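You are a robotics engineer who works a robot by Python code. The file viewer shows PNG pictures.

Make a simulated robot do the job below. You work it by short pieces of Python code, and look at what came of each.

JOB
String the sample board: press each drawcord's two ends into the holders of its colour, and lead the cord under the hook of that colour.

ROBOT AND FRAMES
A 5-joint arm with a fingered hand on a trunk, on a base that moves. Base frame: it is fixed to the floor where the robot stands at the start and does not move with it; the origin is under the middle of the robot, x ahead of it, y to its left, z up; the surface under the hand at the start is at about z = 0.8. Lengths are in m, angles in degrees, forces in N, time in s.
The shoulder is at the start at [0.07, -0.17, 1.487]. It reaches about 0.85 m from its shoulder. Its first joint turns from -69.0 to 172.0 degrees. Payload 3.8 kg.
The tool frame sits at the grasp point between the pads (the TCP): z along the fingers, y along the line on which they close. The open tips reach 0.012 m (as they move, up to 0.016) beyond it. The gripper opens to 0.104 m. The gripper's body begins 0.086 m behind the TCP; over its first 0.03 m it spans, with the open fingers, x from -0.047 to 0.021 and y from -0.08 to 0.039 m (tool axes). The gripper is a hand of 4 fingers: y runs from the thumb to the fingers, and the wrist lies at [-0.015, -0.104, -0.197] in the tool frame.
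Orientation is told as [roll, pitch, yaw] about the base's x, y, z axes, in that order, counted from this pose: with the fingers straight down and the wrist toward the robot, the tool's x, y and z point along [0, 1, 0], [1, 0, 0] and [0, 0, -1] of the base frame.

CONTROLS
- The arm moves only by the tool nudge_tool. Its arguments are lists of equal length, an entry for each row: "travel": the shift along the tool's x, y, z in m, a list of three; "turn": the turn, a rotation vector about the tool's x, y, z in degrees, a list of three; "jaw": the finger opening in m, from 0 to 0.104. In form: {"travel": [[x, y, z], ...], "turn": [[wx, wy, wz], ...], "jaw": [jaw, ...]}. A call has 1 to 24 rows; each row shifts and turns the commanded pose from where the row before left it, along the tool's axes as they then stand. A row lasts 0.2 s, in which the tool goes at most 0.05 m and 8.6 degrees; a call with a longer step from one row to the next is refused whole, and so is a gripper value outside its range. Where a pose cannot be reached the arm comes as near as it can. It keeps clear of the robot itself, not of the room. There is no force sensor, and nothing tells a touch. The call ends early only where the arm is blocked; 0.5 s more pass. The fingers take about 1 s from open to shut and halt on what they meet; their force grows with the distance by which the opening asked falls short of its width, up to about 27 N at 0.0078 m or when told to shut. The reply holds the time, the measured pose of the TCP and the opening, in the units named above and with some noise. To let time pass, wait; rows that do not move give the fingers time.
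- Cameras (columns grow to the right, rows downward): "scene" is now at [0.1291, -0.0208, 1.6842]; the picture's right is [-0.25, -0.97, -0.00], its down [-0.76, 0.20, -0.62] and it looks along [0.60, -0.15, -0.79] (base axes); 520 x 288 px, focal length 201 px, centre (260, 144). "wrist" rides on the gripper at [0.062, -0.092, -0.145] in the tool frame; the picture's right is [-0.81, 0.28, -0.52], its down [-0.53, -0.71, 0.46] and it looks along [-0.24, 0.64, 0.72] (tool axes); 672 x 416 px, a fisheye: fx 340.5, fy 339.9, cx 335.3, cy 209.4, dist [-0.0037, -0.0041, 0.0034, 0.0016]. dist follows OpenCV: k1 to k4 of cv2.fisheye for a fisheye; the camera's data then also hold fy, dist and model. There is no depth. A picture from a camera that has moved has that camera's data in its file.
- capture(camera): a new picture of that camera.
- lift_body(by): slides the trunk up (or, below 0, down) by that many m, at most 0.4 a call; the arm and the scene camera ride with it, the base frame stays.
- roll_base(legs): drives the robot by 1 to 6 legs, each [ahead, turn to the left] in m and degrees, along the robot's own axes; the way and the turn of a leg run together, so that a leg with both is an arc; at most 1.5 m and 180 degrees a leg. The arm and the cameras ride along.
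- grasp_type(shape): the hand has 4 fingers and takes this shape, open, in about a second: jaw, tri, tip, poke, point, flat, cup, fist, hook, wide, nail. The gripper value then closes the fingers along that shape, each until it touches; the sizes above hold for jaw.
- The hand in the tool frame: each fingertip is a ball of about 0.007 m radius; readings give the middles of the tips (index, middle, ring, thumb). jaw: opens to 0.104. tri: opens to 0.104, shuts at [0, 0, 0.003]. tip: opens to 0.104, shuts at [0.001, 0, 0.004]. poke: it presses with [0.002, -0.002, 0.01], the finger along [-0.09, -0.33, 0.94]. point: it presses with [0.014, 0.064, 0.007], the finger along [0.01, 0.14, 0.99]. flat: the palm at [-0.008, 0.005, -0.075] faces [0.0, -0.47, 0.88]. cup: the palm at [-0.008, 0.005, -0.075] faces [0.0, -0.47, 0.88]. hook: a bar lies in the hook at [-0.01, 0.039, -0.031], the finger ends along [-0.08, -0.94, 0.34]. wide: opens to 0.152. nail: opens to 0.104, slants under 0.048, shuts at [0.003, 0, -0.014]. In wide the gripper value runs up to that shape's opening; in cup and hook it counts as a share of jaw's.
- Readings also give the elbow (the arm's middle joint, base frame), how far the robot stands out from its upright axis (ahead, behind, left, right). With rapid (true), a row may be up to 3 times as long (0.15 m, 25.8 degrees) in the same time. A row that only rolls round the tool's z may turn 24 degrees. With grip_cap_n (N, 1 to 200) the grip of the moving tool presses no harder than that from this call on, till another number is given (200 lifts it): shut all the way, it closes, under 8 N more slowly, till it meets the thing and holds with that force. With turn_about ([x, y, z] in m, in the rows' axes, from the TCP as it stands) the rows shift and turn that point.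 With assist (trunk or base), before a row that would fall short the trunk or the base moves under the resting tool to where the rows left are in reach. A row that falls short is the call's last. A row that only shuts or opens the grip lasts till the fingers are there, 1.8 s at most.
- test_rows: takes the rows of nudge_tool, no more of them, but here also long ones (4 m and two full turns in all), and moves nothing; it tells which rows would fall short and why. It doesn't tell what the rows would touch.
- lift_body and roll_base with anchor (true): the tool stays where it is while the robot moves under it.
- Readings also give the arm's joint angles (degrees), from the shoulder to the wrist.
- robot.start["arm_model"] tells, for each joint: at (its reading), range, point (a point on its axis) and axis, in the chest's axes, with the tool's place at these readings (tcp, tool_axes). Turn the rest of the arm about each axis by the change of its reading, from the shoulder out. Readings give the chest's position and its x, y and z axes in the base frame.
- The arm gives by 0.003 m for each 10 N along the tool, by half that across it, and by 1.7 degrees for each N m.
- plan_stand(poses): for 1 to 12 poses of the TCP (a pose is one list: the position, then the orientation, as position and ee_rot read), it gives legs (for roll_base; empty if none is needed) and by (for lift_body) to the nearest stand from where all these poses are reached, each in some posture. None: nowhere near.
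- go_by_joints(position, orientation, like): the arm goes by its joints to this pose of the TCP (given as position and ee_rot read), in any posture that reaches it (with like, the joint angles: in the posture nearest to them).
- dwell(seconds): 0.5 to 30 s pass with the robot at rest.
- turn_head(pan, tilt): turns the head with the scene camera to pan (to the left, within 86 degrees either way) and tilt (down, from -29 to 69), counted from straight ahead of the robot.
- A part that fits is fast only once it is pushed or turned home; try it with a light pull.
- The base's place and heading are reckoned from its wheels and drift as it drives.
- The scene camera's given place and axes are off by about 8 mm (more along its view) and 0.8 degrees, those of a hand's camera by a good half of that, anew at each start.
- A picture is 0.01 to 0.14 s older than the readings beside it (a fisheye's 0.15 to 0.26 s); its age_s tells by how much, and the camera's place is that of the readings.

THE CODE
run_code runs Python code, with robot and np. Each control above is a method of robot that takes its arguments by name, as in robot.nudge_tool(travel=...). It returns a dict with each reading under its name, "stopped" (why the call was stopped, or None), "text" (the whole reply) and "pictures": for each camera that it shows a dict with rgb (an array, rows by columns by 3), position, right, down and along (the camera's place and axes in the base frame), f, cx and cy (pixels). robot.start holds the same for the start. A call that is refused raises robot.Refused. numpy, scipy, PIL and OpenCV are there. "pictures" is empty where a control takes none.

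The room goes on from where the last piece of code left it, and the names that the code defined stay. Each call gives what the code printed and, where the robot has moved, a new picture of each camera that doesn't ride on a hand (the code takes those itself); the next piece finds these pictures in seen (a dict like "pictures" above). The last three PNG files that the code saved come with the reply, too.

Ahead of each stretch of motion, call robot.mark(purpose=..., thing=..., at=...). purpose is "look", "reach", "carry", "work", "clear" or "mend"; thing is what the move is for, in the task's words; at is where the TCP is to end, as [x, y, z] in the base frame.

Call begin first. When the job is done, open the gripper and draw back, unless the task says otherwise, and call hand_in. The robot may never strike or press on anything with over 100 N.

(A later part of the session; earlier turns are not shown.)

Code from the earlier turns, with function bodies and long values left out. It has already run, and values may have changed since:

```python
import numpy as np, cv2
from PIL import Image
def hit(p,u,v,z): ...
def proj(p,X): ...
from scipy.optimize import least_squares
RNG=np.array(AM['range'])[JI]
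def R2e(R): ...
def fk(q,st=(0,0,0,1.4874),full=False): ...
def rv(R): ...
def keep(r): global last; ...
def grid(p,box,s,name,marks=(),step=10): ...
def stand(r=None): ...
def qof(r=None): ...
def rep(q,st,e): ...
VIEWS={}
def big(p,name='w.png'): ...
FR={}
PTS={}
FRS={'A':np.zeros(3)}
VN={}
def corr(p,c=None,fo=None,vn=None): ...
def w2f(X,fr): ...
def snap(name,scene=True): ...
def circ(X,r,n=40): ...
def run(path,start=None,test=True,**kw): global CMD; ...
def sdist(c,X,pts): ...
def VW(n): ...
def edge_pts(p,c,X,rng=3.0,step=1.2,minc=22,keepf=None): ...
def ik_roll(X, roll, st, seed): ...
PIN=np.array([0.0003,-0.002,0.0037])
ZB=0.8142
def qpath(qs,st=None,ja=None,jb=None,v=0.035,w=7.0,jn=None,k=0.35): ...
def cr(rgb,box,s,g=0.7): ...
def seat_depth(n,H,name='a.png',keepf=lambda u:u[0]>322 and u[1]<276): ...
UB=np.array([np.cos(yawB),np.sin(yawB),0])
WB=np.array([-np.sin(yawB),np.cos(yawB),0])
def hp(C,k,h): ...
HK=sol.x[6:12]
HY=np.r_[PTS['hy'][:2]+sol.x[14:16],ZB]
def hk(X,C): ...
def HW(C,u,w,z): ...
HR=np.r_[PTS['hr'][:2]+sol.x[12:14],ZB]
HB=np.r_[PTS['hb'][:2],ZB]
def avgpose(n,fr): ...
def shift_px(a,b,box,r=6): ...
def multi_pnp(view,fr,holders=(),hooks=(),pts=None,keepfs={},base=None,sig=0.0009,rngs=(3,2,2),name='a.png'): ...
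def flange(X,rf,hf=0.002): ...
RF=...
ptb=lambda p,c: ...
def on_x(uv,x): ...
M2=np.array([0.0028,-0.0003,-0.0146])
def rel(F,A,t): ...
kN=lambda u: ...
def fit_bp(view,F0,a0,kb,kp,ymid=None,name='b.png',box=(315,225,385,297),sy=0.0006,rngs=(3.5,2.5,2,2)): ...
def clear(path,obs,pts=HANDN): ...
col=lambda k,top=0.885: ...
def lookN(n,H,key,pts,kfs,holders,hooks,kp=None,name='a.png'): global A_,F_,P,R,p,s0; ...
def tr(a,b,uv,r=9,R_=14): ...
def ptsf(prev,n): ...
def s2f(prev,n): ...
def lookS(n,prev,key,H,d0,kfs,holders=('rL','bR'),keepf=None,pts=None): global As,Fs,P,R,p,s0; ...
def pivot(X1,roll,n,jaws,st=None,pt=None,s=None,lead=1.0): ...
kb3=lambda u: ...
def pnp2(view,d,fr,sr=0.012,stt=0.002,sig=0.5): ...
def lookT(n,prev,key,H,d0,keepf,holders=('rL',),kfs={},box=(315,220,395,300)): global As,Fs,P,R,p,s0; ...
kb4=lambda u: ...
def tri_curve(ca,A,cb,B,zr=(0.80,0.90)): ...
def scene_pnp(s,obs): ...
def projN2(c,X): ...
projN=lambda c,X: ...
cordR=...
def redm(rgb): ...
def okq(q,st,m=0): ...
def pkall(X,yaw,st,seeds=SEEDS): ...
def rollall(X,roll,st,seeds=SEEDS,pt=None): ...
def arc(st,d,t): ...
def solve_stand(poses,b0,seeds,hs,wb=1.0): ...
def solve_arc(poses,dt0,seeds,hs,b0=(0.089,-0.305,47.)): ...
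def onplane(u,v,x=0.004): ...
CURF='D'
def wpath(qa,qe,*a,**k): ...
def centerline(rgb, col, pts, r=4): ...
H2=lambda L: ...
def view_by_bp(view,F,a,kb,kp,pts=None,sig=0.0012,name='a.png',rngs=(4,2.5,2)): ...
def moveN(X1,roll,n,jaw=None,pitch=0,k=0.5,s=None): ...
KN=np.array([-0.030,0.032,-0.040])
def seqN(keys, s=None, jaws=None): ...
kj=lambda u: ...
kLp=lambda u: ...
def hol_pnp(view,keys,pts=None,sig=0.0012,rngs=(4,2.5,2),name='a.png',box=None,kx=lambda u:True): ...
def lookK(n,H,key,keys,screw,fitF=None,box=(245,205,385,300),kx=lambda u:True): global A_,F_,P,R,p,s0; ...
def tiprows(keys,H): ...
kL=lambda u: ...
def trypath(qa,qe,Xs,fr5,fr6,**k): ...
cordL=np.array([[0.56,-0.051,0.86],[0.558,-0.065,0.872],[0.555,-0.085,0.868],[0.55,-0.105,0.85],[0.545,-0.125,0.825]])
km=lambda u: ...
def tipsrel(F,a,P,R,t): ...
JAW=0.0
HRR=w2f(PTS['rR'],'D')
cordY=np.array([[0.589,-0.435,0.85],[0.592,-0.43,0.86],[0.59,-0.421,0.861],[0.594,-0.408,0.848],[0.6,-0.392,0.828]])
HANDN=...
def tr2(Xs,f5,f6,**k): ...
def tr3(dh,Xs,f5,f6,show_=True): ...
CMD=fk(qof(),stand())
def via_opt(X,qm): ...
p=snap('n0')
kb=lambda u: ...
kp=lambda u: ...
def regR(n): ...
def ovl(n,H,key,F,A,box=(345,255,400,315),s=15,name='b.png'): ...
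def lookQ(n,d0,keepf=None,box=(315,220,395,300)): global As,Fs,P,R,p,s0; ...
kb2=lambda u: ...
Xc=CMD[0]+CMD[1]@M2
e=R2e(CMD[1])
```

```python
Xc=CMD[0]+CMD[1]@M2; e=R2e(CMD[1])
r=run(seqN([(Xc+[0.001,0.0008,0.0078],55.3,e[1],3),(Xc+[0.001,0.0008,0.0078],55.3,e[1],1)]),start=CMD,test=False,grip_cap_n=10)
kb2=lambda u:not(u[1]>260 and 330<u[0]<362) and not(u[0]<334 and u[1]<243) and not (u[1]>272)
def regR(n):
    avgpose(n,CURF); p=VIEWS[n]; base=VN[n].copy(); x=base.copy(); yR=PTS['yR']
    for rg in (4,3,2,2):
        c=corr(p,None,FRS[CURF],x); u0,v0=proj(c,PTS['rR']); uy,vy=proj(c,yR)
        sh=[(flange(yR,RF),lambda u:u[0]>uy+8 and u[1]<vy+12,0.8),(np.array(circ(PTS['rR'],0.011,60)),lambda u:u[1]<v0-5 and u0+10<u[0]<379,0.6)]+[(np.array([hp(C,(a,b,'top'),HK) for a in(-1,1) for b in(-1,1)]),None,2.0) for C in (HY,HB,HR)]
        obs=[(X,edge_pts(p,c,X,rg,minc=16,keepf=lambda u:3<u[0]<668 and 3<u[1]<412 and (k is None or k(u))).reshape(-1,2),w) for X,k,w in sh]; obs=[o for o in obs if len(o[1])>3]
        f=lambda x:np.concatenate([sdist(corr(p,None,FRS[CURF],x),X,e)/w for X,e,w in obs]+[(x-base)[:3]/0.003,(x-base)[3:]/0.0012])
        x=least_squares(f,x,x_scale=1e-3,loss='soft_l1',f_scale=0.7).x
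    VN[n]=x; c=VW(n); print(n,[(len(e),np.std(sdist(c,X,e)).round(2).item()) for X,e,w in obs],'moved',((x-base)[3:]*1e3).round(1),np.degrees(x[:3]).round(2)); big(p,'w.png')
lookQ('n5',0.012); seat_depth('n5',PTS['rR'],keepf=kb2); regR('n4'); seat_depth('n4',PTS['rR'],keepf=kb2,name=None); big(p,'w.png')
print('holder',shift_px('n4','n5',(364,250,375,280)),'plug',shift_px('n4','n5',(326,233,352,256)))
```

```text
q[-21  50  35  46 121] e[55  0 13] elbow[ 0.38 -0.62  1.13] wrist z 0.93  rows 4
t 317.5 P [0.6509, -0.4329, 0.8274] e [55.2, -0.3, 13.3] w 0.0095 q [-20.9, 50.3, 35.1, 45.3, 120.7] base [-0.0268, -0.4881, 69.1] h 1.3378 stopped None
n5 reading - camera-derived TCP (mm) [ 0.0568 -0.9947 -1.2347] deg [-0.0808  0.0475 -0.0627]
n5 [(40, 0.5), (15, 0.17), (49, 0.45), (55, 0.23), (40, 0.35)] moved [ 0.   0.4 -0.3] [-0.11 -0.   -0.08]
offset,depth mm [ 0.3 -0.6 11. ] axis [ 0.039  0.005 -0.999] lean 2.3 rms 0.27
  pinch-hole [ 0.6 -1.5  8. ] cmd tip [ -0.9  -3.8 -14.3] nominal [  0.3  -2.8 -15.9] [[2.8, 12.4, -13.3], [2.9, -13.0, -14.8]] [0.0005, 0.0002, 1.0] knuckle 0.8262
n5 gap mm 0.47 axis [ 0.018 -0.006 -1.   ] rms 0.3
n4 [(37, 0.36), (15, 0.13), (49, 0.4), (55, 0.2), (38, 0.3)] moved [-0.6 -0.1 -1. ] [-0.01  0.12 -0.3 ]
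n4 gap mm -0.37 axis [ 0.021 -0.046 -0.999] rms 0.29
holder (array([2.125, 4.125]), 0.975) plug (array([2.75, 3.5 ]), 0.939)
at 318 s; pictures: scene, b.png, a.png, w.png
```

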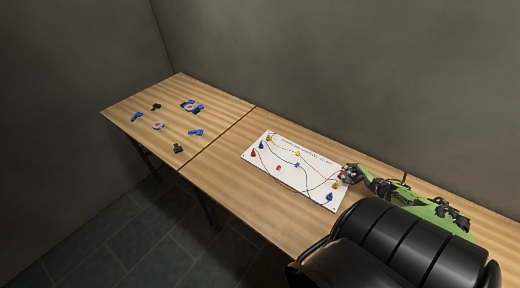

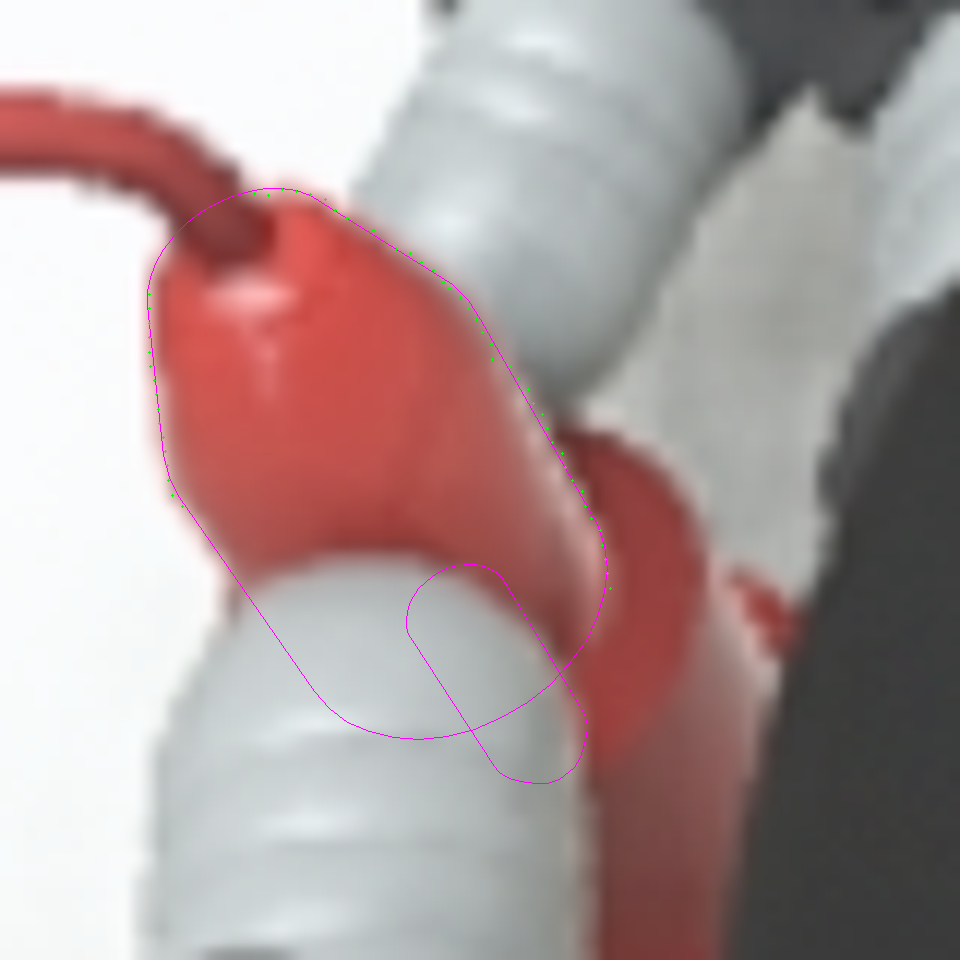

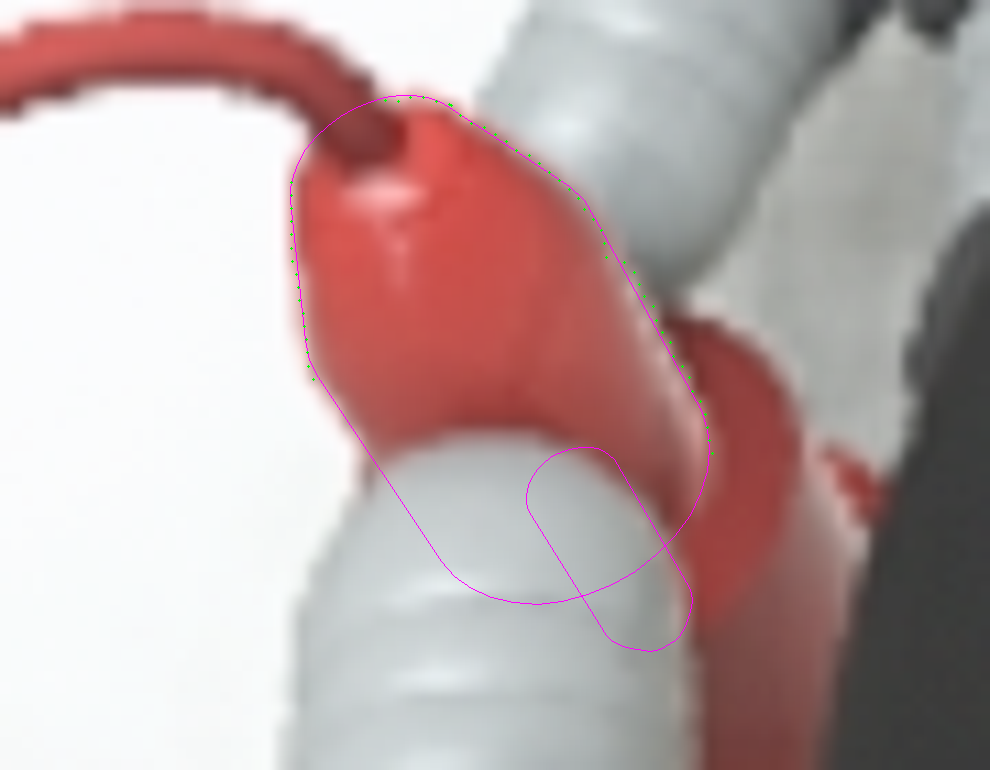

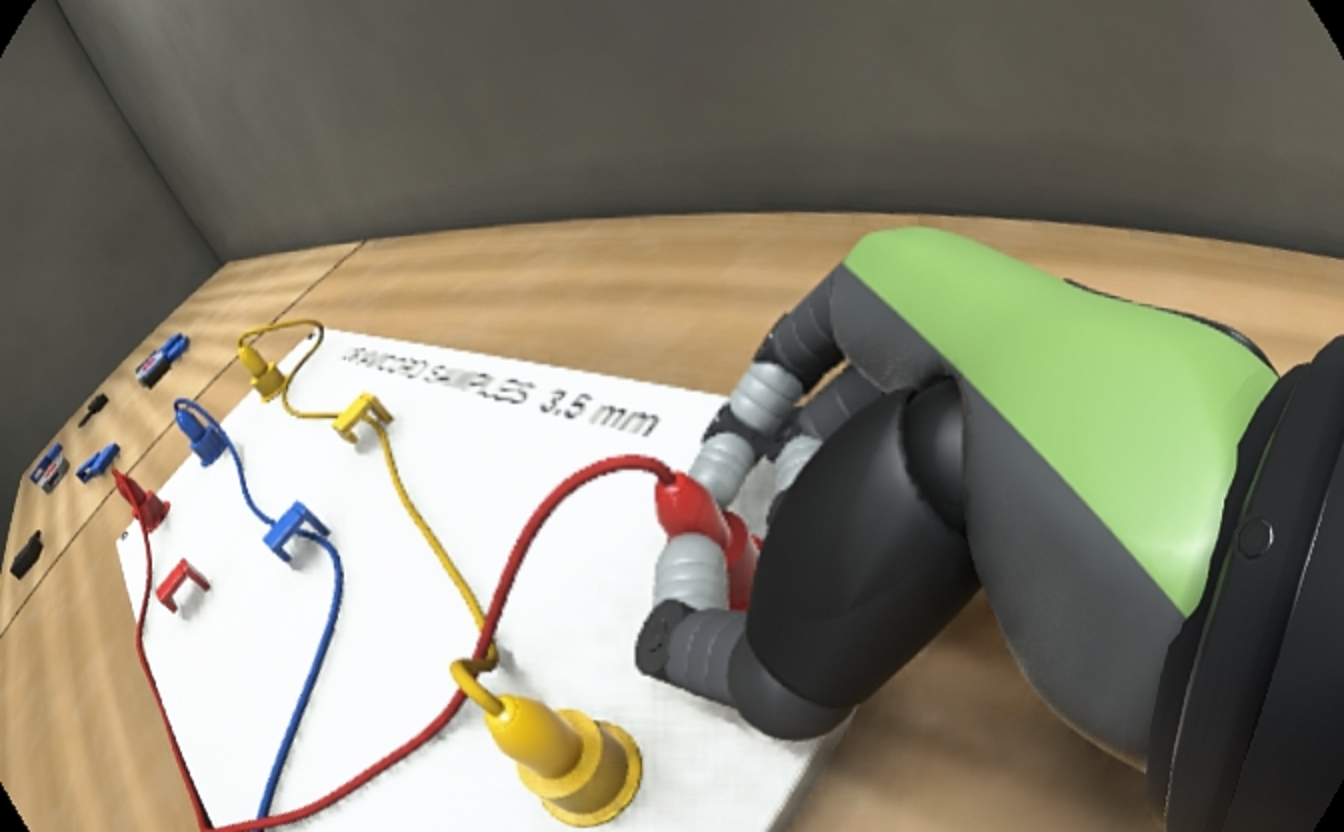

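```python
import inspect
print(PIN,M2,UB,WB,CMD,JAW,qof(),stand())
print(last.keys())
```

```text
[ 0.0003 -0.002   0.0037] [ 0.0028 -0.0003 -0.0146] [ 0.9966 -0.0819  0.    ] [0.0819 0.9966 0.    ] (array([ 0.6494, -0.4337,  0.8294]), array([[-0.1363,  0.9732, -0.1849],
       [ 0.5527,  0.2296,  0.8011],
       [ 0.8221,  0.007 , -0.5693]])) 0.0 [-20.9  50.3  35.1  45.3 120.7] (-0.0266, -0.4866, np.float64(68.95508450582734), 1.3378)
dict_keys(['stopped', 'text', 'clock', 'position', 'ee_rot', 'gripper_width', 'shape', 'fingertips', 'joint angles', 'elbow', "joints allow a turn about the tool's z of", 'trunk travel left (down, up)', 'robot x, y, heading', 'stands out', 'chest position', 'chest axes', 'head pan, tilt', 'pictures'])
at 318 s; pictures: none, as the robot has not moved
```

```python
p=snap('p0'); big(p,'w.png'); s=VIEWS['p0s']
Image.fromarray(cr(s['rgb'],(230,100,390,250),7,0.8)).save('s.png')
print(s['position'],s['along'])
```

```text
p0 reading - camera-derived TCP (mm) [ 0.0568 -0.9947 -1.2347] deg [-0.0808  0.0475 -0.0627]
[ 0.0653 -0.3952  1.5416] [ 0.5739  0.3456 -0.7425]
at 318 s; pictures: w.png, s.png
```

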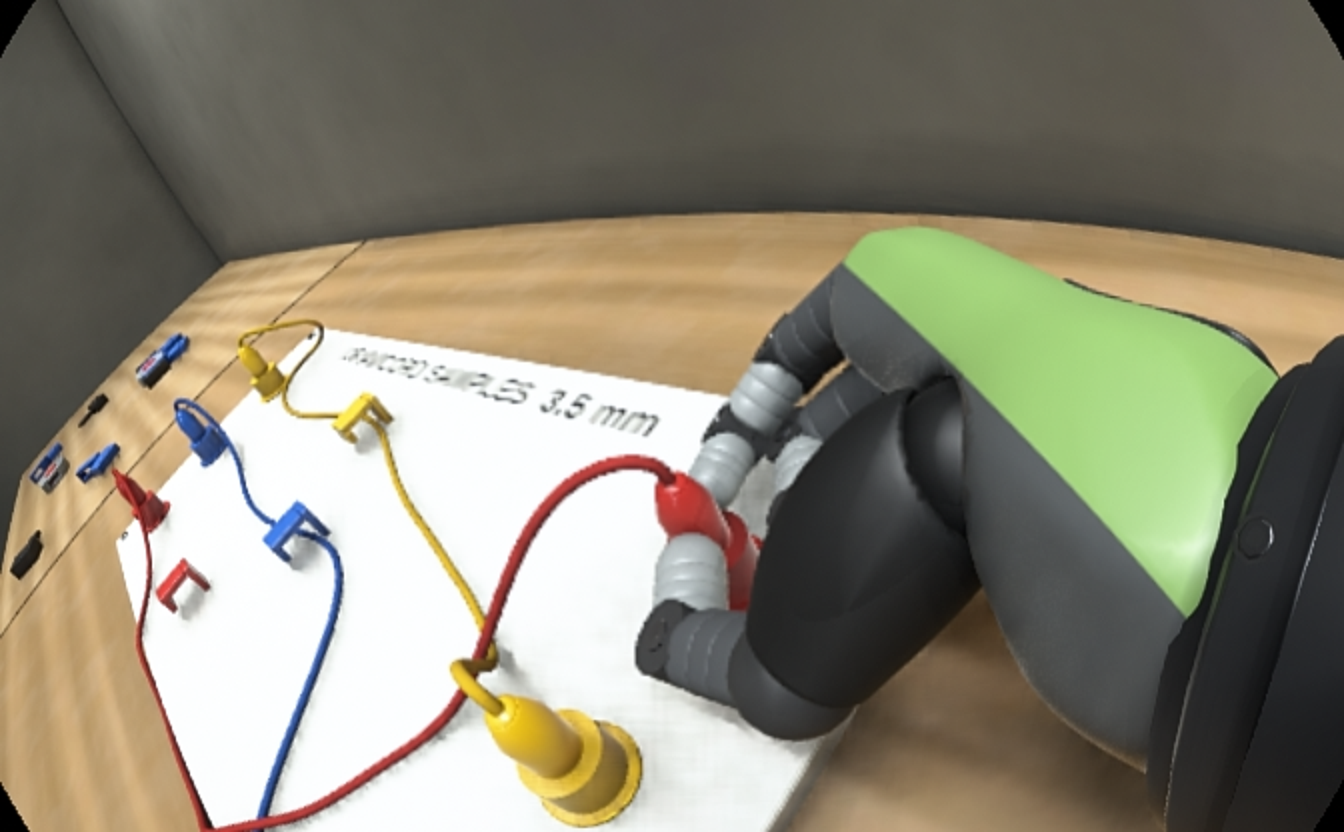

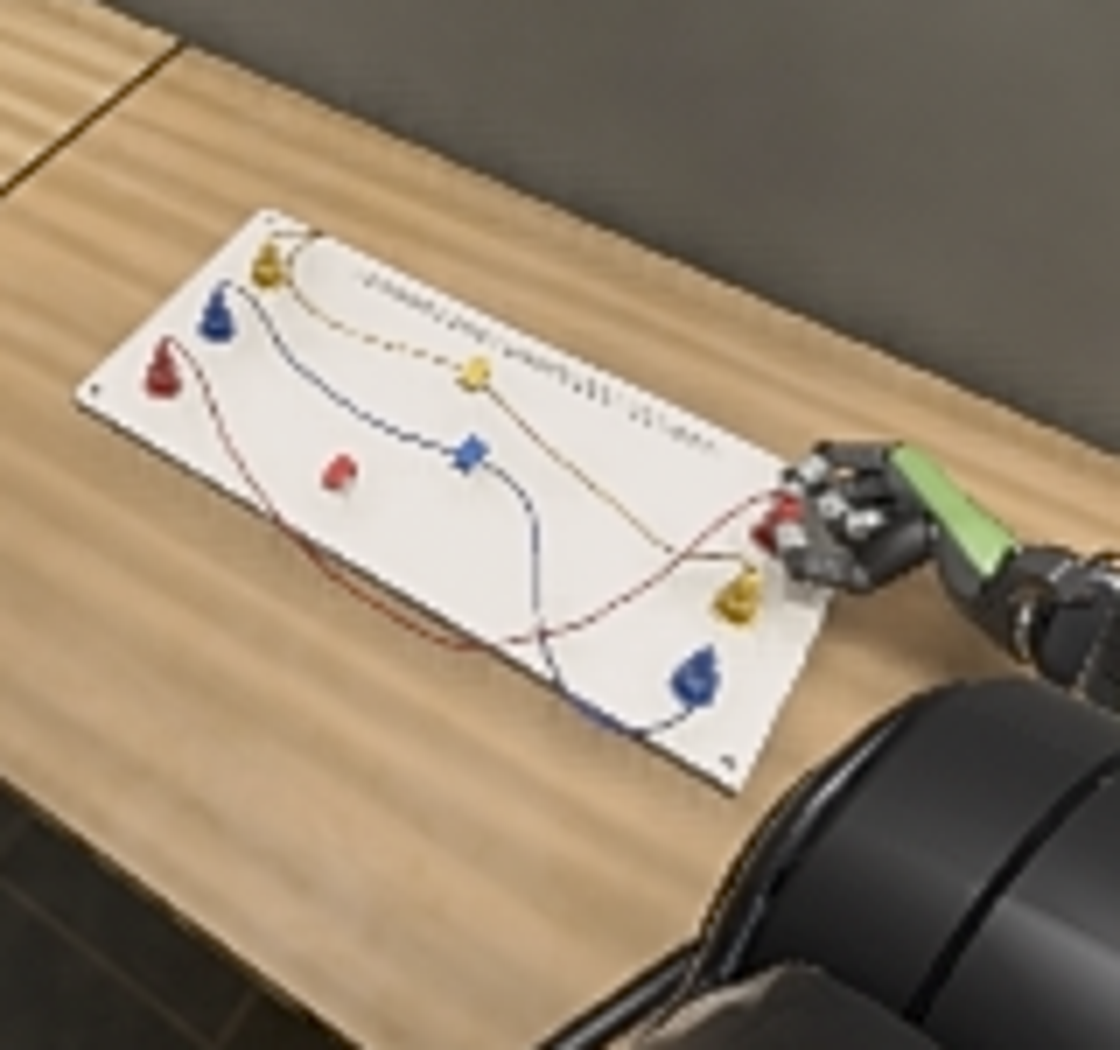

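```python
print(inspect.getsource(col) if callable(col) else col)
print(HANDN.shape, HANDN.min(0),HANDN.max(0))
st=stand(); X0=CMD[0]+CMD[1]@M2; print(X0)
avgpose('p0','D')
print(FR.get('n5'),FR.get('n5s'),[k for k in FR if k.endswith('s')][-5:])
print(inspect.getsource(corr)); print(FRS)
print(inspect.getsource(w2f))
```

```text
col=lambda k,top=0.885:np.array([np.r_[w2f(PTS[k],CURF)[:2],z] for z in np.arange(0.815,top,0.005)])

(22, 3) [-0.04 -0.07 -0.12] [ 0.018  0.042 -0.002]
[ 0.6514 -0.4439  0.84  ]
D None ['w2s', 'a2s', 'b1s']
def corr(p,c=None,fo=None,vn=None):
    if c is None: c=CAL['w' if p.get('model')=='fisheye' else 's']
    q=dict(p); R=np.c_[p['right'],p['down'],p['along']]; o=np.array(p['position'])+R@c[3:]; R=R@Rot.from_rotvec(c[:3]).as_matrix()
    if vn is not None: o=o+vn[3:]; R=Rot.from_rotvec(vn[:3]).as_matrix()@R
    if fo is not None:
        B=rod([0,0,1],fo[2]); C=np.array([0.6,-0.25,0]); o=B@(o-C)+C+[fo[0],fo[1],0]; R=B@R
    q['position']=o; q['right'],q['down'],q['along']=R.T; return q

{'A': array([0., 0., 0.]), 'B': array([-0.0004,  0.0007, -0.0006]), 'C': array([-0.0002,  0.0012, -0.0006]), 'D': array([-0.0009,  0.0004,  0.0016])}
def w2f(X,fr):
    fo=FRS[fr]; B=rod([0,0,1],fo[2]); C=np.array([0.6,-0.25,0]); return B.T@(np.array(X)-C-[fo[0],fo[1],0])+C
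at 318 s; pictures: none, as the robot has not moved
```

```python
p=VIEWS['p0']; s=VIEWS['p0s']
grid(p,(40,220,260,416),6,'a.png',step=10)
grid(s,(235,135,335,210),12,'b.png',step=5)
FR['p0s']='D'
cs=VW('p0s'); cw=VW('p0')
for k in ['c3','c4','rL','bL','yL','bR','yR']:
    print(k,PTS[k],proj(cs,PTS[k]).round(1),proj(cw,PTS[k]).round(1))
print(list(PTS.keys())); print(HR,HB,HY, proj(cs,HR+[0,0,0.0163]),proj(cs,HB+[0,0,0.0163]),proj(cs,HY+[0,0,0.0163]))
print(hk(PTS['c3'],HR),hk(PTS['c4'],HR))
```

```text
c3 [ 0.4813 -0.4713  0.8142] [335.2 212.3] [236.  599.1]
c4 [ 0.5207 -0.0033  0.8142] [239.9 155.9] [ 57.9 271.2]
rL [ 0.5603 -0.051   0.8301] [252.9 152.2] [ 71.5 250.9]
bL [ 0.6222 -0.0563  0.8303] [260.6 144.3] [100.9 217.8]
yL [ 0.6839 -0.0615  0.8301] [267.9 137. ] [131.7 186.2]
bR [ 0.5279 -0.43    0.8301] [329.5 195.6] [202.1 475.1]
yR [ 0.5895 -0.4352  0.8301] [335.5 184.5] [279.  375.4]
['bL', 'bR', 'c1', 'c2', 'c3', 'c4', 'hb', 'hr', 'hy', 'pbL', 'pbR', 'prL', 'prR', 'pyL', 'pyR', 'rL', 'rR', 's1', 's2', 'yL', 'yR', 'tyL', 's4', 's3']
[ 0.5483 -0.1901  0.8142] [ 0.605  -0.2548  0.8142] [ 0.6694 -0.2303  0.8142] [277.984  166.3601] [296.7141 163.6593] [297.5661 152.0992]
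[ -43.7523 -285.7046   -0.0116] [-42.8525 183.9304   0.0056]
at 318 s; pictures: a.png, b.png
```

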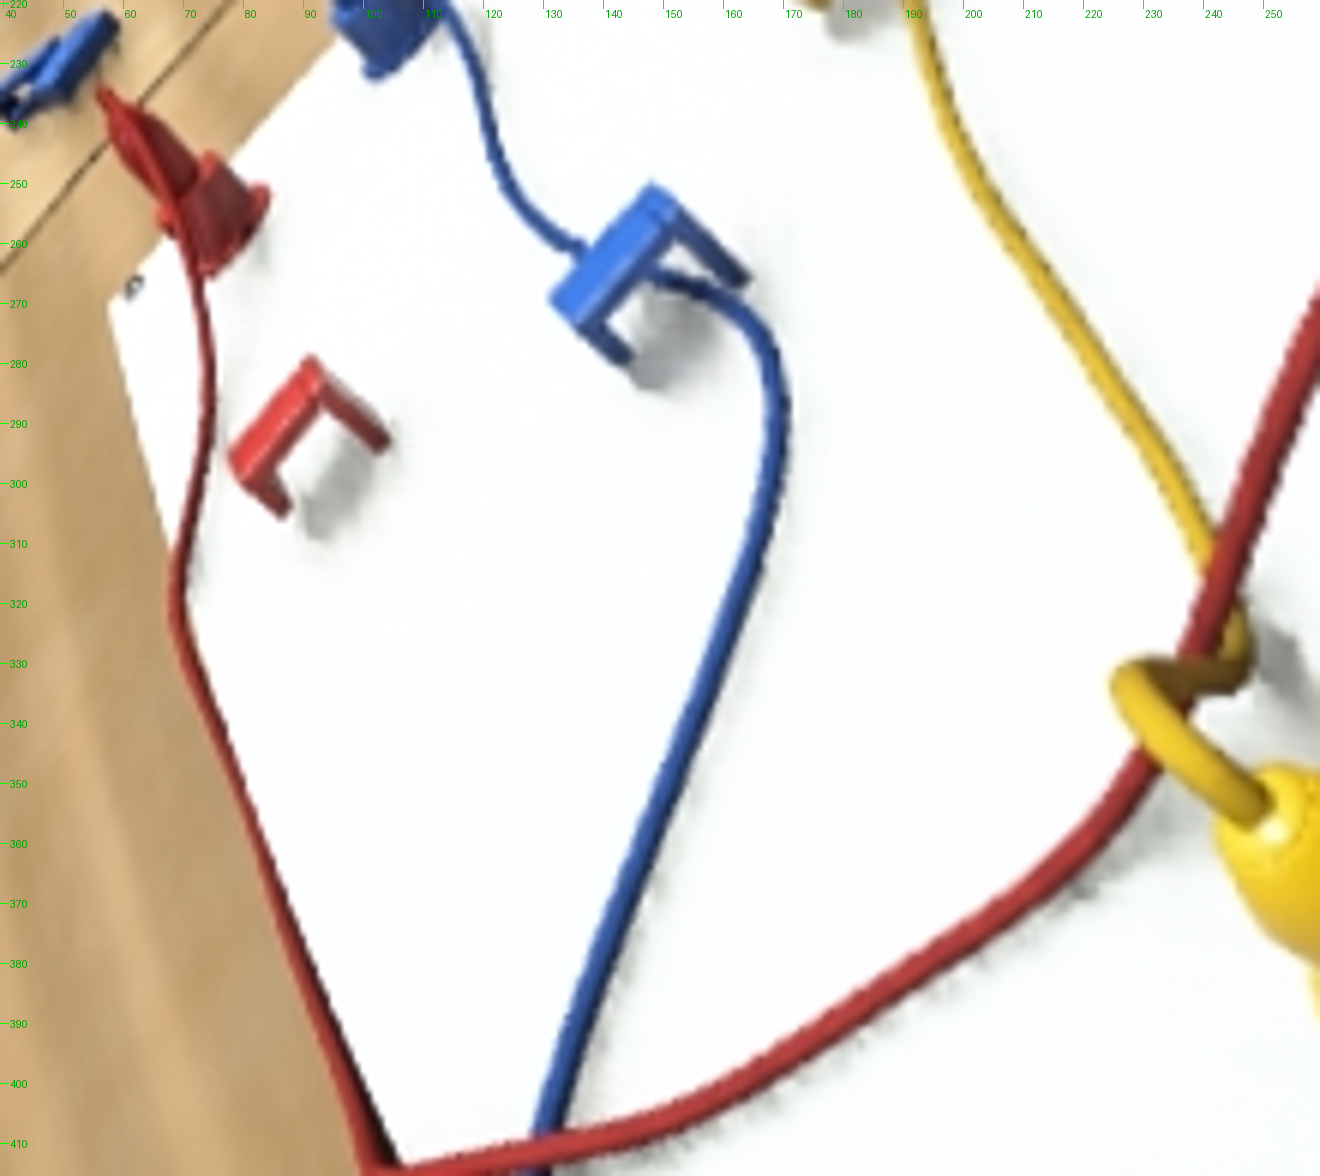

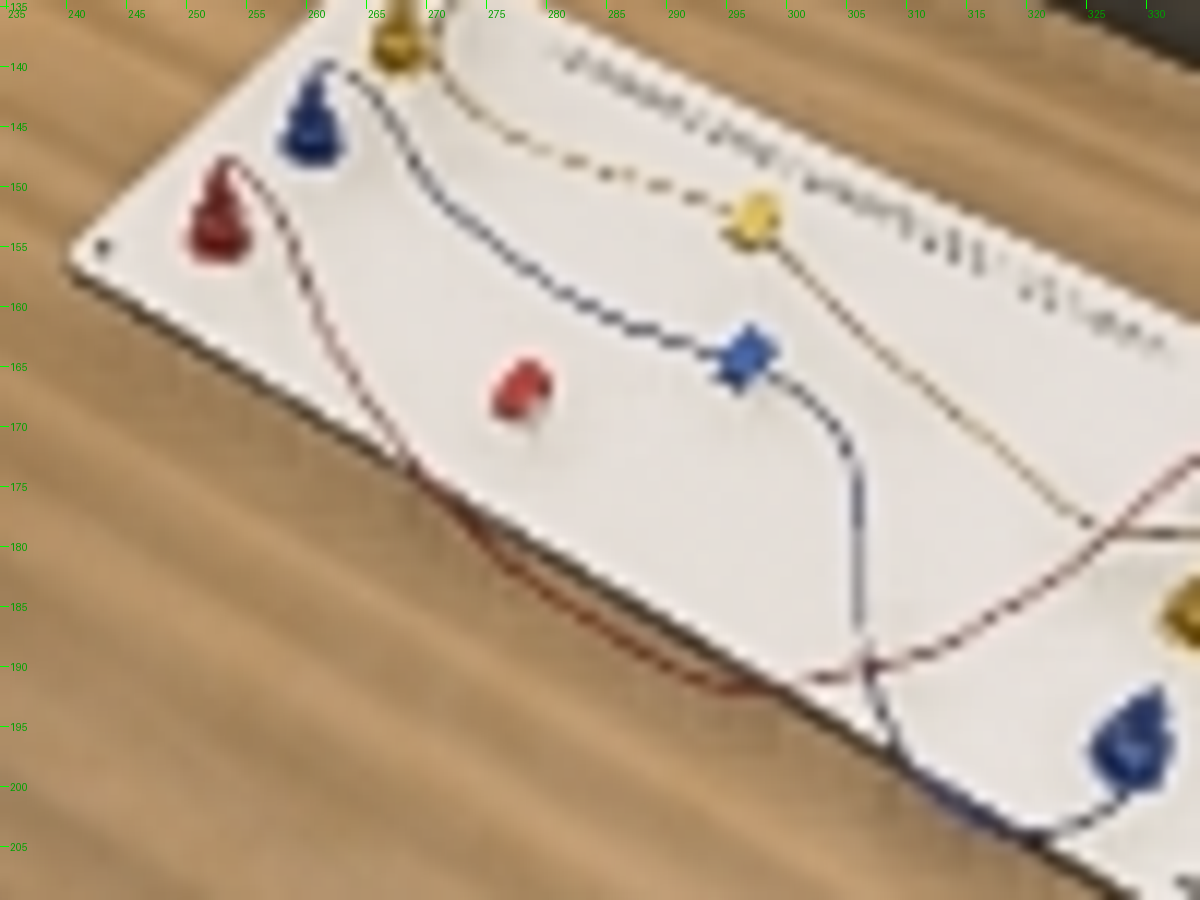

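```python
obsS={'c4':(239.7,156.2),'s4':None}
feat=[(HR+[0,0,0.0163],(277.6,166.4)),(HB+[0,0,0.0163],(296.4,163.5)),(HY+[0,0,0.0163],(297.3,152.1)),(PTS['c4'],(239.7,156.0))]
for k in ('s1','s2','s3','s4'): print(k,PTS[k],proj(cs,PTS[k]).round(1))
feat.append((PTS['s4'],(242.5,154.6)))
def f(x):
    c=corr(s,None,FRS['D'],x); return np.r_[np.concatenate([(proj(c,X)-u)/0.3 for X,u in feat]),x[:3]/0.003,x[3:]/0.002]
VN['p0s']=least_squares(f,np.zeros(6),x_scale=1e-3).x; cs=VW('p0s'); print(VN['p0s'],f(VN['p0s']).round(1))
multi_pnp('p0','D',holders=('yR',),hooks=(HY,HB,HR)); cw=VW('p0')
A=centerline(s['rgb'],'r',[(255,149),(258,153),(260,158),(263,164),(266,169),(268.5,173),(272,177),(276,181),(282,185),(288,188.5),(294,191.3),(299,191.3),(305,190.3),(312,188.3),(318,184.5),(324,180.5),(330,175)],r=2)
Bw=[(60,238),(66,248),(71,260),(73.5,275),(74,290),(71,305),(68.8,318),(70,328),(76,345),(83,365),(91,387),(99,407),(102,414),(112,413.5),(130,410),(150,405),(170,396),(190,383),(210,369),(225,353),(236,337),(245,310),(258,272)]
out=[]
for u,v in A:
    zs=np.arange(0.80,0.88,0.0005); X=np.array([hit(cs,u,v,z) for z in zs]); U=projN(cw,X); Bn=np.array(Bw,float); d=np.r_[0,np.cumsum(np.linalg.norm(np.diff(Bn,axis=0),axis=1))]; S=np.linspace(0,d[-1],900); Bd=np.c_[np.interp(S,d,Bn[:,0]),np.interp(S,d,Bn[:,1])]
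    D=np.linalg.norm(U[:,None]-Bd[None],axis=2).min(1); mins=[i for i in range(1,len(D)-1) if D[i]<=D[i-1] and D[i]<D[i+1] and D[i]<1.5]
    print((round(u,1),round(v,1)),[hk(X[i],HR).round().tolist() for i in mins],'flat',hk(hit(cs,u,v,ZB+0.002),HR).round()[:2])
```

```text
s1 [ 0.7381 -0.0323  0.8155] [268.  130.7]
s2 [ 0.7007 -0.4785  0.8155] [351.8 171.9]
s3 [ 0.4928 -0.4615  0.8155] [333.7 208.4]
s4 [ 0.5306 -0.0148  0.8155] [243.1 155.3]
[-0.0014 -0.0003 -0.0001  0.0004 -0.0004 -0.0004] [ 0.1 -0.5 -0.1  0.2 -0.2 -0.3 -0.4 -1.   0.9  1.8 -0.5 -0.1 -0.   0.2 -0.2 -0.2]
p0 [('yR', 90, np.float64(0.32)), ('h', 49, np.float64(0.45)), ('h', 55, np.float64(0.22)), ('h', 38, np.float64(0.35))] moved [ 0.3  0.4 -0.5] [-0.07  0.02 -0.06]
(np.float64(253.9), np.float64(150.1)) [[2.0, 132.0, 34.0]] flat [ 24. 149.]
(np.float64(255.5), np.float64(152.3)) [[0.0, 122.0, 26.0]] flat [ 17. 135.]
(np.float64(258.0), np.float64(154.1)) [[0.0, 107.0, 24.0]] flat [ 15. 118.]
(np.float64(259.5), np.float64(156.7)) [[-4.0, 96.0, 17.0]] flat [  6. 103.]
(np.float64(260.6), np.float64(159.5)) [[-10.0, 85.0, 11.0]] flat [-4. 89.]
(np.float64(261.9), np.float64(162.2)) [[-16.0, 74.0, 6.0]] flat [-14.  75.]
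(np.float64(263.3), np.float64(164.9)) [[-23.0, 61.0, 3.0]] flat [-22.  62.]
(np.float64(264.9), np.float64(167.4)) [[-30.0, 47.0, 3.0]] flat [-29.  48.]
(np.float64(266.3), np.float64(170.0)) [[-37.0, 34.0, 2.0]] flat [-38.  34.]
(np.float64(267.8), np.float64(172.7)) [[-44.0, 21.0, 0.0]] flat [-45.  21.]
(np.float64(269.9), np.float64(174.9)) [[-48.0, 8.0, -1.0]] flat [-49.   7.]
(np.float64(271.8), np.float64(177.3)) [[-50.0, -4.0, -6.0]] flat [-55.  -6.]
(np.float64(274.1), np.float64(179.2)) [[-52.0, -17.0, -8.0]] flat [-57. -20.]
(np.float64(276.3), np.float64(181.2)) [[-53.0, -29.0, -10.0]] flat [-60. -33.]
(np.float64(278.7), np.float64(183.0)) [[-54.0, -42.0, -11.0]] flat [-61. -46.]
(np.float64(281.2), np.float64(184.7)) [[-54.0, -55.0, -12.0]] flat [-62. -59.]
(np.float64(283.7), np.float64(186.4)) [[-55.0, -68.0, -12.0]] flat [-63. -71.]
(np.float64(286.3), np.float64(187.9)) [[-55.0, -81.0, -11.0]] flat [-63. -83.]
(np.float64(288.9), np.float64(189.4)) [[-55.0, -93.0, -11.0]] flat [-63. -96.]
(np.float64(291.6), np.float64(191.0)) [[-55.0, -106.0, -11.0]] flat [ -63. -108.]
(np.float64(294.5), np.float64(191.9)) [[-51.0, -118.0, -13.0], [-51.0, -118.0, -12.0], [-52.0, -118.0, -10.0], [-53.0, -118.0, -9.0], [-53.0, -118.0, -8.0]] flat [ -59. -120.]
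(np.float64(297.7), np.float64(192.4)) [] flat [ -53. -131.]
(np.float64(300.7), np.float64(192.0)) [] flat [ -45. -141.]
(np.float64(303.6), np.float64(190.9)) [] flat [ -33. -148.]
(np.float64(306.5), np.float64(190.2)) [] flat [ -23. -156.]
(np.float64(309.5), np.float64(189.6)) [[-25.0, -167.0, 20.0]] flat [ -14. -165.]
(np.float64(312.4), np.float64(188.5)) [[-8.0, -173.0, 11.0], [-22.0, -175.0, 33.0]] flat [  -2. -172.]
(np.float64(315.2), np.float64(187.3)) [[7.0, -179.0, 6.0], [-16.0, -183.0, 41.0]] flat [  10. -179.]
(np.float64(317.6), np.float64(185.4)) [[24.0, -183.0, 2.0], [-9.0, -187.0, 50.0]] flat [  24. -183.]
(np.float64(320.3), np.float64(184.1)) [[35.0, -190.0, 5.0], [-3.0, -194.0, 58.0]] flat [  36. -190.]
(np.float64(322.8), np.float64(182.3)) [[47.0, -195.0, 6.0]] flat [  51. -195.]
(np.float64(325.2), np.float64(180.5)) [[59.0, -200.0, 11.0]] flat [  65. -199.]
(np.float64(327.5), np.float64(178.5)) [[69.0, -204.0, 17.0]] flat [  80. -203.]
(np.float64(329.8), np.float64(176.5)) [[77.0, -208.0, 26.0]] flat [  96. -207.]
at 318 s; pictures: none, as the robot has not moved
```

```python
st=stand(); qn=qof(); print(RNG)
for X in [(-62,31,7.6),(8,31,7.6),(-50,-30,7.6),(1,-30,7.6)]:
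    print(X)
    seed=np.array([-19,45,110,-59,19.])
    for ro in [-40,-33,-25,-15,-5,5,15,25,35,45,55]:
        q,c_=ik_roll(HW(HR,*X),ro,st,seed); seed=q
        P,R=fk(q,st); print('  ',ro,rep(q,st,c_*1e3),'KN z',round((P+R@KN)[2]-ZB,3) if 'KN' in globals() else '')
```

```text
[[ -66.  170.]
 [ -23.  147.]
 [   2.  144.]
 [-115.  115.]
 [-172.  172.]]
(-62, 31, 7.6)
   -40 q[ -5  22  94 -39 -26] e[-40   0  94] elbow[ 0.27 -0.53  1.02] wrist z 0.99  KN z 0.061
   -33 q[ -2  22  94 -47 -18] e[-33   0  85] elbow[ 0.28 -0.51  1.02] wrist z 1.00  KN z 0.061
   -25 q[  1  22  93 -54  -6] e[-25   0  73] elbow[ 0.28 -0.5   1.02] wrist z 1.01  KN z 0.06
   -15 q[  3  22  91 -61  12] e[-15   0  57] elbow[ 0.29 -0.48  1.03] wrist z 1.02  KN z 0.058
   -5 q[  4  23  91 -65  32] e[-5  0 40] elbow[ 0.3  -0.48  1.03] wrist z 1.02  KN z 0.054
   5 q[  3  24  91 -65  50] e[ 5  0 26] elbow[ 0.3  -0.49  1.03] wrist z 1.02  KN z 0.048
   15 q[ -1  25  93 -60  66] e[15  0 16] elbow[ 0.3  -0.51  1.03] wrist z 1.01  KN z 0.042
   25 q[ -5  27  93 -52  78] e[25  0 10] elbow[ 0.3  -0.53  1.03] wrist z 1.00  KN z 0.034
   35 q[ -9  28  92 -40  87] e[35  0  9] elbow[ 0.3  -0.55  1.04] wrist z 0.98  KN z 0.026
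   45 q[-11  29  88 -25  94] e[45  0 10] elbow[ 0.3  -0.57  1.04] wrist z 0.95  KN z 0.017
   55 q[-12  29  82  -9 100] e[55  0 12] elbow[ 0.3  -0.57  1.04] wrist z 0.92  KN z 0.008
(8, 31, 7.6)
   -40 q[  1  27  84 -38 -20] e[-40   0  86] elbow[ 0.31 -0.51  1.04] wrist z 0.99  KN z 0.061
   -33 q[  4  26  83 -46 -11] e[-33   0  76] elbow[ 0.31 -0.49  1.04] wrist z 1.00  KN z 0.061
   -25 q[  7  26  82 -53   2] e[-25   0  64] elbow[ 0.32 -0.47  1.04] wrist z 1.01  KN z 0.06
   -15 q[ 10  26  79 -60  20] e[-15   0  47] elbow[ 0.33 -0.46  1.04] wrist z 1.02  KN z 0.058
   -5 q[ 11  27  78 -63  39] e[-5  0 29] elbow[ 0.33 -0.46  1.05] wrist z 1.02  KN z 0.054
   5 q[  9  28  80 -64  58] e[ 5  0 14] elbow[ 0.33 -0.47  1.05] wrist z 1.02  KN z 0.048
   15 q[  6  29  82 -60  73] e[15  0  5] elbow[ 0.33 -0.49  1.05] wrist z 1.01  KN z 0.042
   25 q[  1  30  83 -52  85] e[25  0  1] elbow[ 0.33 -0.51  1.05] wrist z 1.00  KN z 0.034
   35 q[ -3  32  83 -39  94] e[35  0  1] elbow[ 0.33 -0.53  1.05] wrist z 0.98  KN z 0.026
   45 q[ -6  33  79 -24 100] e[45  0  3] elbow[ 0.33 -0.55  1.05] wrist z 0.95  KN z 0.017
   55 q[ -6  33  72  -7 105] e[55  0  6] elbow[ 0.33 -0.55  1.05] wrist z 0.92  KN z 0.008
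(-50, -30, 7.6)
   -40 q[-15  29 100 -36 -17] e[-40   0  93] elbow[ 0.29 -0.59  1.05] wrist z 0.99  KN z 0.061
   -33 q[-12  29 100 -46  -8] e[-33   0  83] elbow[ 0.3  -0.57  1.04] wrist z 1.00  KN z 0.061
   -25 q[ -9  28 100 -55   5] e[-25   0  69] elbow[ 0.3  -0.55  1.04] wrist z 1.01  KN z 0.06
   -15 q[ -6  28  98 -63  24] e[-15   0  51] elbow[ 0.31 -0.54  1.04] wrist z 1.02  KN z 0.058
   -5 q[ -5  29  98 -68  44] e[-5  0 32] elbow[ 0.31 -0.54  1.04] wrist z 1.02  KN z 0.054
   5 q[ -6  30  98 -67  63] e[ 5  0 18] elbow[ 0.31 -0.55  1.04] wrist z 1.02  KN z 0.048
   15 q[-10  31  99 -62  78] e[15  0 10] elbow[ 0.31 -0.57  1.05] wrist z 1.01  KN z 0.042
   25 q[-15  34  99 -51  89] e[25  0  8] elbow[ 0.32 -0.59  1.06] wrist z 1.00  KN z 0.034
   35 q[-19  36  96 -35  97] e[35  0 10] elbow[ 0.32 -0.61  1.07] wrist z 0.98  KN z 0.026
   45 q[-21  38  90 -18 102] e[45  0 13] elbow[ 0.32 -0.62  1.08] wrist z 0.95  KN z 0.017
   55 q[-21  37  82   0 106] e[55  0 16] elbow[ 0.32 -0.62  1.07] wrist z 0.92  KN z 0.008
(1, -30, 7.6)
   -40 q[-11  33  93 -36 -12] e[-40   0  87] elbow[ 0.32 -0.57  1.05] wrist z 0.99  KN z 0.061
   -33 q[ -8  32  93 -46  -2] e[-33   0  76] elbow[ 0.32 -0.55  1.05] wrist z 1.00  KN z 0.061
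   -25 q[ -4  31  92 -55  11] e[-25   0  61] elbow[ 0.32 -0.54  1.05] wrist z 1.01  KN z 0.06
   -15 q[  0  31  90 -64  30] e[-15   0  41] elbow[ 0.33 -0.52  1.05] wrist z 1.02  KN z 0.058
   -5 q[  1  31  89 -69  51] e[-5  0 22] elbow[ 0.33 -0.51  1.05] wrist z 1.02  KN z 0.054
   5 q[ -1  32  90 -69  70] e[5 0 7] elbow[ 0.33 -0.52  1.05] wrist z 1.02  KN z 0.048
   15 q[ -5  34  92 -64  84] e[15  0  0] elbow[ 0.33 -0.55  1.05] wrist z 1.01  KN z 0.042
   25 q[-10  36  93 -52  95] e[25  0 -1] elbow[ 0.34 -0.57  1.06] wrist z 1.00  KN z 0.034
   35 q[-15  39  90 -36 102] e[35  0  3] elbow[ 0.34 -0.6   1.07] wrist z 0.98  KN z 0.026
   45 q[-18  40  84 -17 107] e[45  0  8] elbow[ 0.34 -0.61  1.08] wrist z 0.95  KN z 0.017
   55 q[-17  39  75   1 110] e[55  0 12] elbow[ 0.34 -0.6   1.08] wrist z 0.92  KN z 0.008
at 318 s; pictures: none, as the robot has not moved
```

```python
st=stand(); X0=CMD[0]+CMD[1]@M2
keys=[(X0+[0.0,0.0,0.0],55.3,0,2),(X0+[0.004,-0.020,0.010],55,0,3),(X0+[0.0,-0.030,0.050],53,0,2),(X0+[-0.03,-0.01,0.105],46,0,3)]
pathA=seqN(keys,jaws=[0.026])
redR=np.array([HW(HR,*x) for x in [(47,-195,6),(59,-200,11),(69,-204,17),(77,-208,26),(88,-216,38),(100,-226,48),(112,-235,50)]])
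obs=[col('yR'),col('bR'),cordR,cordY,redR]
print((clear(pathA,obs)*1e3).round())
def qfrom(P,R,seed):
    return least_squares(lambda x:np.r_[(fk(x,st)[0]-P)*5,rv(fk(x,st)[1]@R.T)],seed,bounds=(RNG[:,0],RNG[:,1]),x_scale=50).x
qA=qfrom(*pathA[-1][:2],qof()); print(qA)
qe,c_=ik_roll(HW(HR,-66,42,32),-33,st,np.array([-2,22,94,-47,-18.])); print(rep(qe,st,c_))
pathB=qpath([qA,qe],ja=0.104,jb=0.0,v=0.035,w=7.0,jn=8)
print(len(pathB)); print(np.c_[np.array([x[0] for x in pathB]),np.array([R2e(x[1]) for x in pathB]).round(),(clear(pathB,obs+[col('rL'),cordL])*1e3).round()])
```

```text
q[-43  71  48  62 117] e[46  0 48] elbow[ 0.44 -0.65  1.24] wrist z 1.06  rows 10
[[827.  41.  95.  96.  42.  29.]
 [827.  41.  95.  96.  42.  28.]
 [828.  45.  98.  98.  46.  29.]
 [831.  53. 103. 103.  54.  33.]
 [837.  60. 109. 109.  62.  37.]
 [854.  65. 114. 116.  67.  40.]
 [879.  66. 118. 126.  74.  48.]
 [899.  66. 119. 129.  80.  56.]
 [920.  66. 114. 129.  86.  67.]
 [940.  69. 108. 126.  93.  82.]]
[-42.5172  71.4124  48.3114  61.6837 116.9604]
q[ -1  21  97 -52 -18] e[-33   0  84] elbow[ 0.28 -0.5   1.02] wrist z 1.02 
14
[[  0.616   -0.4388   0.9166  43.      -4.      48.     927.      52.      97.     114.      75.      67.     391.     338.    ]
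 [  0.6167  -0.4266   0.8979  39.      -8.      48.     908.      33.      88.     101.      54.      50.     377.     322.    ]
 [  0.6168  -0.4112   0.8776  34.     -12.      49.     887.      23.      76.      86.      33.      32.     360.     302.    ]
 [  0.6161  -0.3924   0.8568  28.     -17.      50.     866.       7.      69.      72.      14.      18.     339.     280.    ]
 [  0.6139  -0.37     0.8368  20.     -20.      52.     845.       5.      52.      61.       6.      20.     315.     254.    ]
 [  0.6094  -0.3442   0.819   12.     -22.      54.     827.      26.      24.      38.      15.      11.     286.     223.    ]
 [  0.6018  -0.3155   0.8051   3.     -23.      58.     813.      10.      34.      38.       9.      25.     253.     187.    ]
 [  0.5906  -0.2848   0.7965  -5.     -22.      61.     804.      50.      56.      58.      36.      47.     216.     149.    ]
 [  0.5756  -0.2536   0.7943 -13.     -20.      66.     802.      93.      80.      82.      75.      70.     178.     110.    ]
 [  0.5576  -0.2236   0.7986 -20.     -16.      70.     807.     135.     114.     117.     119.     109.     143.      73.    ]
 [  0.5381  -0.1966   0.8083 -25.     -12.      74.     817.     176.     151.     154.     161.     152.     117.      46.    ]
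 [  0.5186  -0.1736   0.8214 -29.      -7.      78.     831.     213.     186.     190.     201.     192.     104.      47.    ]
 [  0.5007  -0.1551   0.8358 -31.      -3.      81.     846.     245.     217.     221.     234.     223.      97.      59.    ]
 [  0.4854  -0.141    0.8495 -33.       0.      84.     860.     272.     243.     248.     256.     245.      99.      77.    ]]
at 318 s; pictures: none, as the robot has not moved
```

```python
keys=[(X0+[0.0,0.0,0.0],55.3,0,2),(X0+[0.004,-0.020,0.012],55,0,3),(X0+[0.002,-0.026,0.040],55,0,2)]
pathA=seqN(keys,jaws=[0.026]); qA=qfrom(*pathA[-1][:2],qof()); print(qA)
def viaT(X,qm,wts=(0.1,0.2,0.08,0.08,0.05)):
    f=lambda x:np.r_[(fk(x,st)[0]-X)*1000,(x-qm)*wts]
    return least_squares(f,np.array(qm,float),bounds=(RNG[:,0]+[5,15,5,8,5],RNG[:,1]-[5,5,14,8,5])).x
v1=viaT(np.array([0.625,-0.425,0.935]),qA+(qe-qA)*0.18); print(rep(v1,st,0))
v2=viaT(np.array([0.555,-0.29,0.925]),qA+(qe-qA)*0.6); print(rep(v2,st,0))
pA2=qpath([qA,v1],ja=0.026,v=0.025,k=0.5)
pathB=qpath([v1,v2,qe],ja=0.104,jb=0.0,v=0.035,w=7.0,jn=8)
for pp in (pathA+pA2,pathB):
    print(len(pp)); print(np.c_[np.array([x[0] for x in pp]),np.array([R2e(x[1]) for x in pp]).round(),(clear(pp,obs+[col('rL'),cordL])*1e3).round()])
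```

```text
q[-27  56  35  54 124] e[55  0 21] elbow[ 0.4  -0.64  1.16] wrist z 0.97  rows 7
[-26.9562  56.2154  34.9897  54.4507 123.6237]
q[-26  60  36  71 117] e[ 60 -11  38] elbow[ 0.41 -0.63  1.17] wrist z 1.00 
q[-22  55  60  58  70] e[ 30 -44  68] elbow[ 0.4  -0.62  1.14] wrist z 0.97 
11
[[  0.6492  -0.4337   0.8294  55.      -0.      14.     827.      41.      95.      96.      42.      29.     402.     336.    ]
 [  0.6492  -0.4337   0.8294  55.      -0.      14.     827.      41.      95.      96.      42.      28.     402.     336.    ]
 [  0.6502  -0.438    0.8311  55.       0.      14.     828.      45.      98.      98.      46.      29.     407.     340.    ]
 [  0.6521  -0.4468   0.8354  55.       0.      14.     833.      54.     104.     104.      55.      32.     415.     349.    ]
 [  0.653   -0.4538   0.8414  55.       0.      15.     839.      61.     109.     109.      62.      36.     422.     357.    ]
 [  0.6521  -0.4576   0.8525  55.       0.      17.     850.      64.     112.     113.      65.      38.     425.     361.    ]
 [  0.65    -0.4601   0.8694  55.       0.      21.     867.      64.     115.     119.      69.      42.     426.     365.    ]
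 [  0.6458  -0.4515   0.8822  56.      -2.      25.     879.      57.     110.     118.      67.      41.     416.     357.    ]
 [  0.6389  -0.4402   0.9014  58.      -5.      30.     898.      53.     106.     118.      69.      51.     404.     348.    ]
 [  0.631   -0.4305   0.9212  59.      -8.      35.     918.      57.     105.     121.      78.      67.     394.     342.    ]
 [  0.625   -0.425    0.9349  60.     -11.      38.     932.      64.     106.     124.      87.      80.     389.     339.    ]]
19
[[  0.6148  -0.414    0.9385  59.     -14.      42.     938.      63.      98.     116.      86.      82.     376.     328.    ]
 [  0.6035  -0.401    0.9414  57.     -18.      46.     939.      61.      89.     108.      86.      84.     362.     314.    ]
 [  0.5916  -0.3857   0.9428  55.     -23.      50.     938.      58.      79.     100.      83.      91.     346.     299.    ]
 [  0.58    -0.3675   0.9421  52.     -28.      54.     936.      60.      72.      93.      80.      94.     327.     281.    ]
 [  0.5696  -0.3461   0.939   47.     -34.      59.     933.      61.      70.      89.      81.      81.     305.     260.    ]
 [  0.5613  -0.3216   0.9336  40.     -39.      63.     926.      47.      66.      86.      71.      73.     280.     236.    ]
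 [  0.5557  -0.2948   0.9263  32.     -44.      68.     917.      45.      65.      87.      64.      70.     253.     210.    ]
 [  0.5529  -0.267    0.9178  21.     -47.      72.     908.      58.      66.      84.      67.      77.     224.     183.    ]
 [  0.5524  -0.2397   0.9087  11.     -48.      77.     899.      79.      81.      94.      81.      89.     196.     156.    ]
 [  0.5534  -0.2144   0.8994  -0.     -47.      81.     890.     102.     104.     112.      98.     105.     168.     130.    ]
 [  0.5546  -0.1922   0.8901 -10.     -45.      84.     883.     124.     122.     132.     117.     120.     144.     105.    ]
 [  0.5547  -0.174    0.881  -17.     -41.      85.     877.     147.     139.     147.     137.     136.     122.      83.    ]
 [  0.5525  -0.16     0.8725 -23.     -35.      85.     872.     168.     156.     163.     157.     153.     102.      65.    ]
 [  0.5471  -0.1502   0.8648 -27.     -29.      85.     868.     189.     172.     179.     177.     172.      88.      51.    ]
 [  0.5384  -0.144    0.8584 -30.     -23.      84.     864.     208.     188.     194.     197.     191.      81.      44.    ]
 [  0.5268  -0.1408   0.8537 -32.     -17.      84.     860.     226.     204.     209.     216.     209.      80.      45.    ]
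 [  0.5134  -0.1396   0.8508 -33.     -10.      84.     859.     243.     218.     223.     234.     226.      85.      53.    ]
 [  0.4992  -0.1399   0.8495 -33.      -5.      84.     859.     259.     231.     236.     248.     238.      90.      65.    ]
 [  0.4854  -0.141    0.8495 -33.       0.      84.     860.     272.     243.     248.     256.     245.      99.      77.    ]]
at 318 s; pictures: none, as the robot has not moved
```

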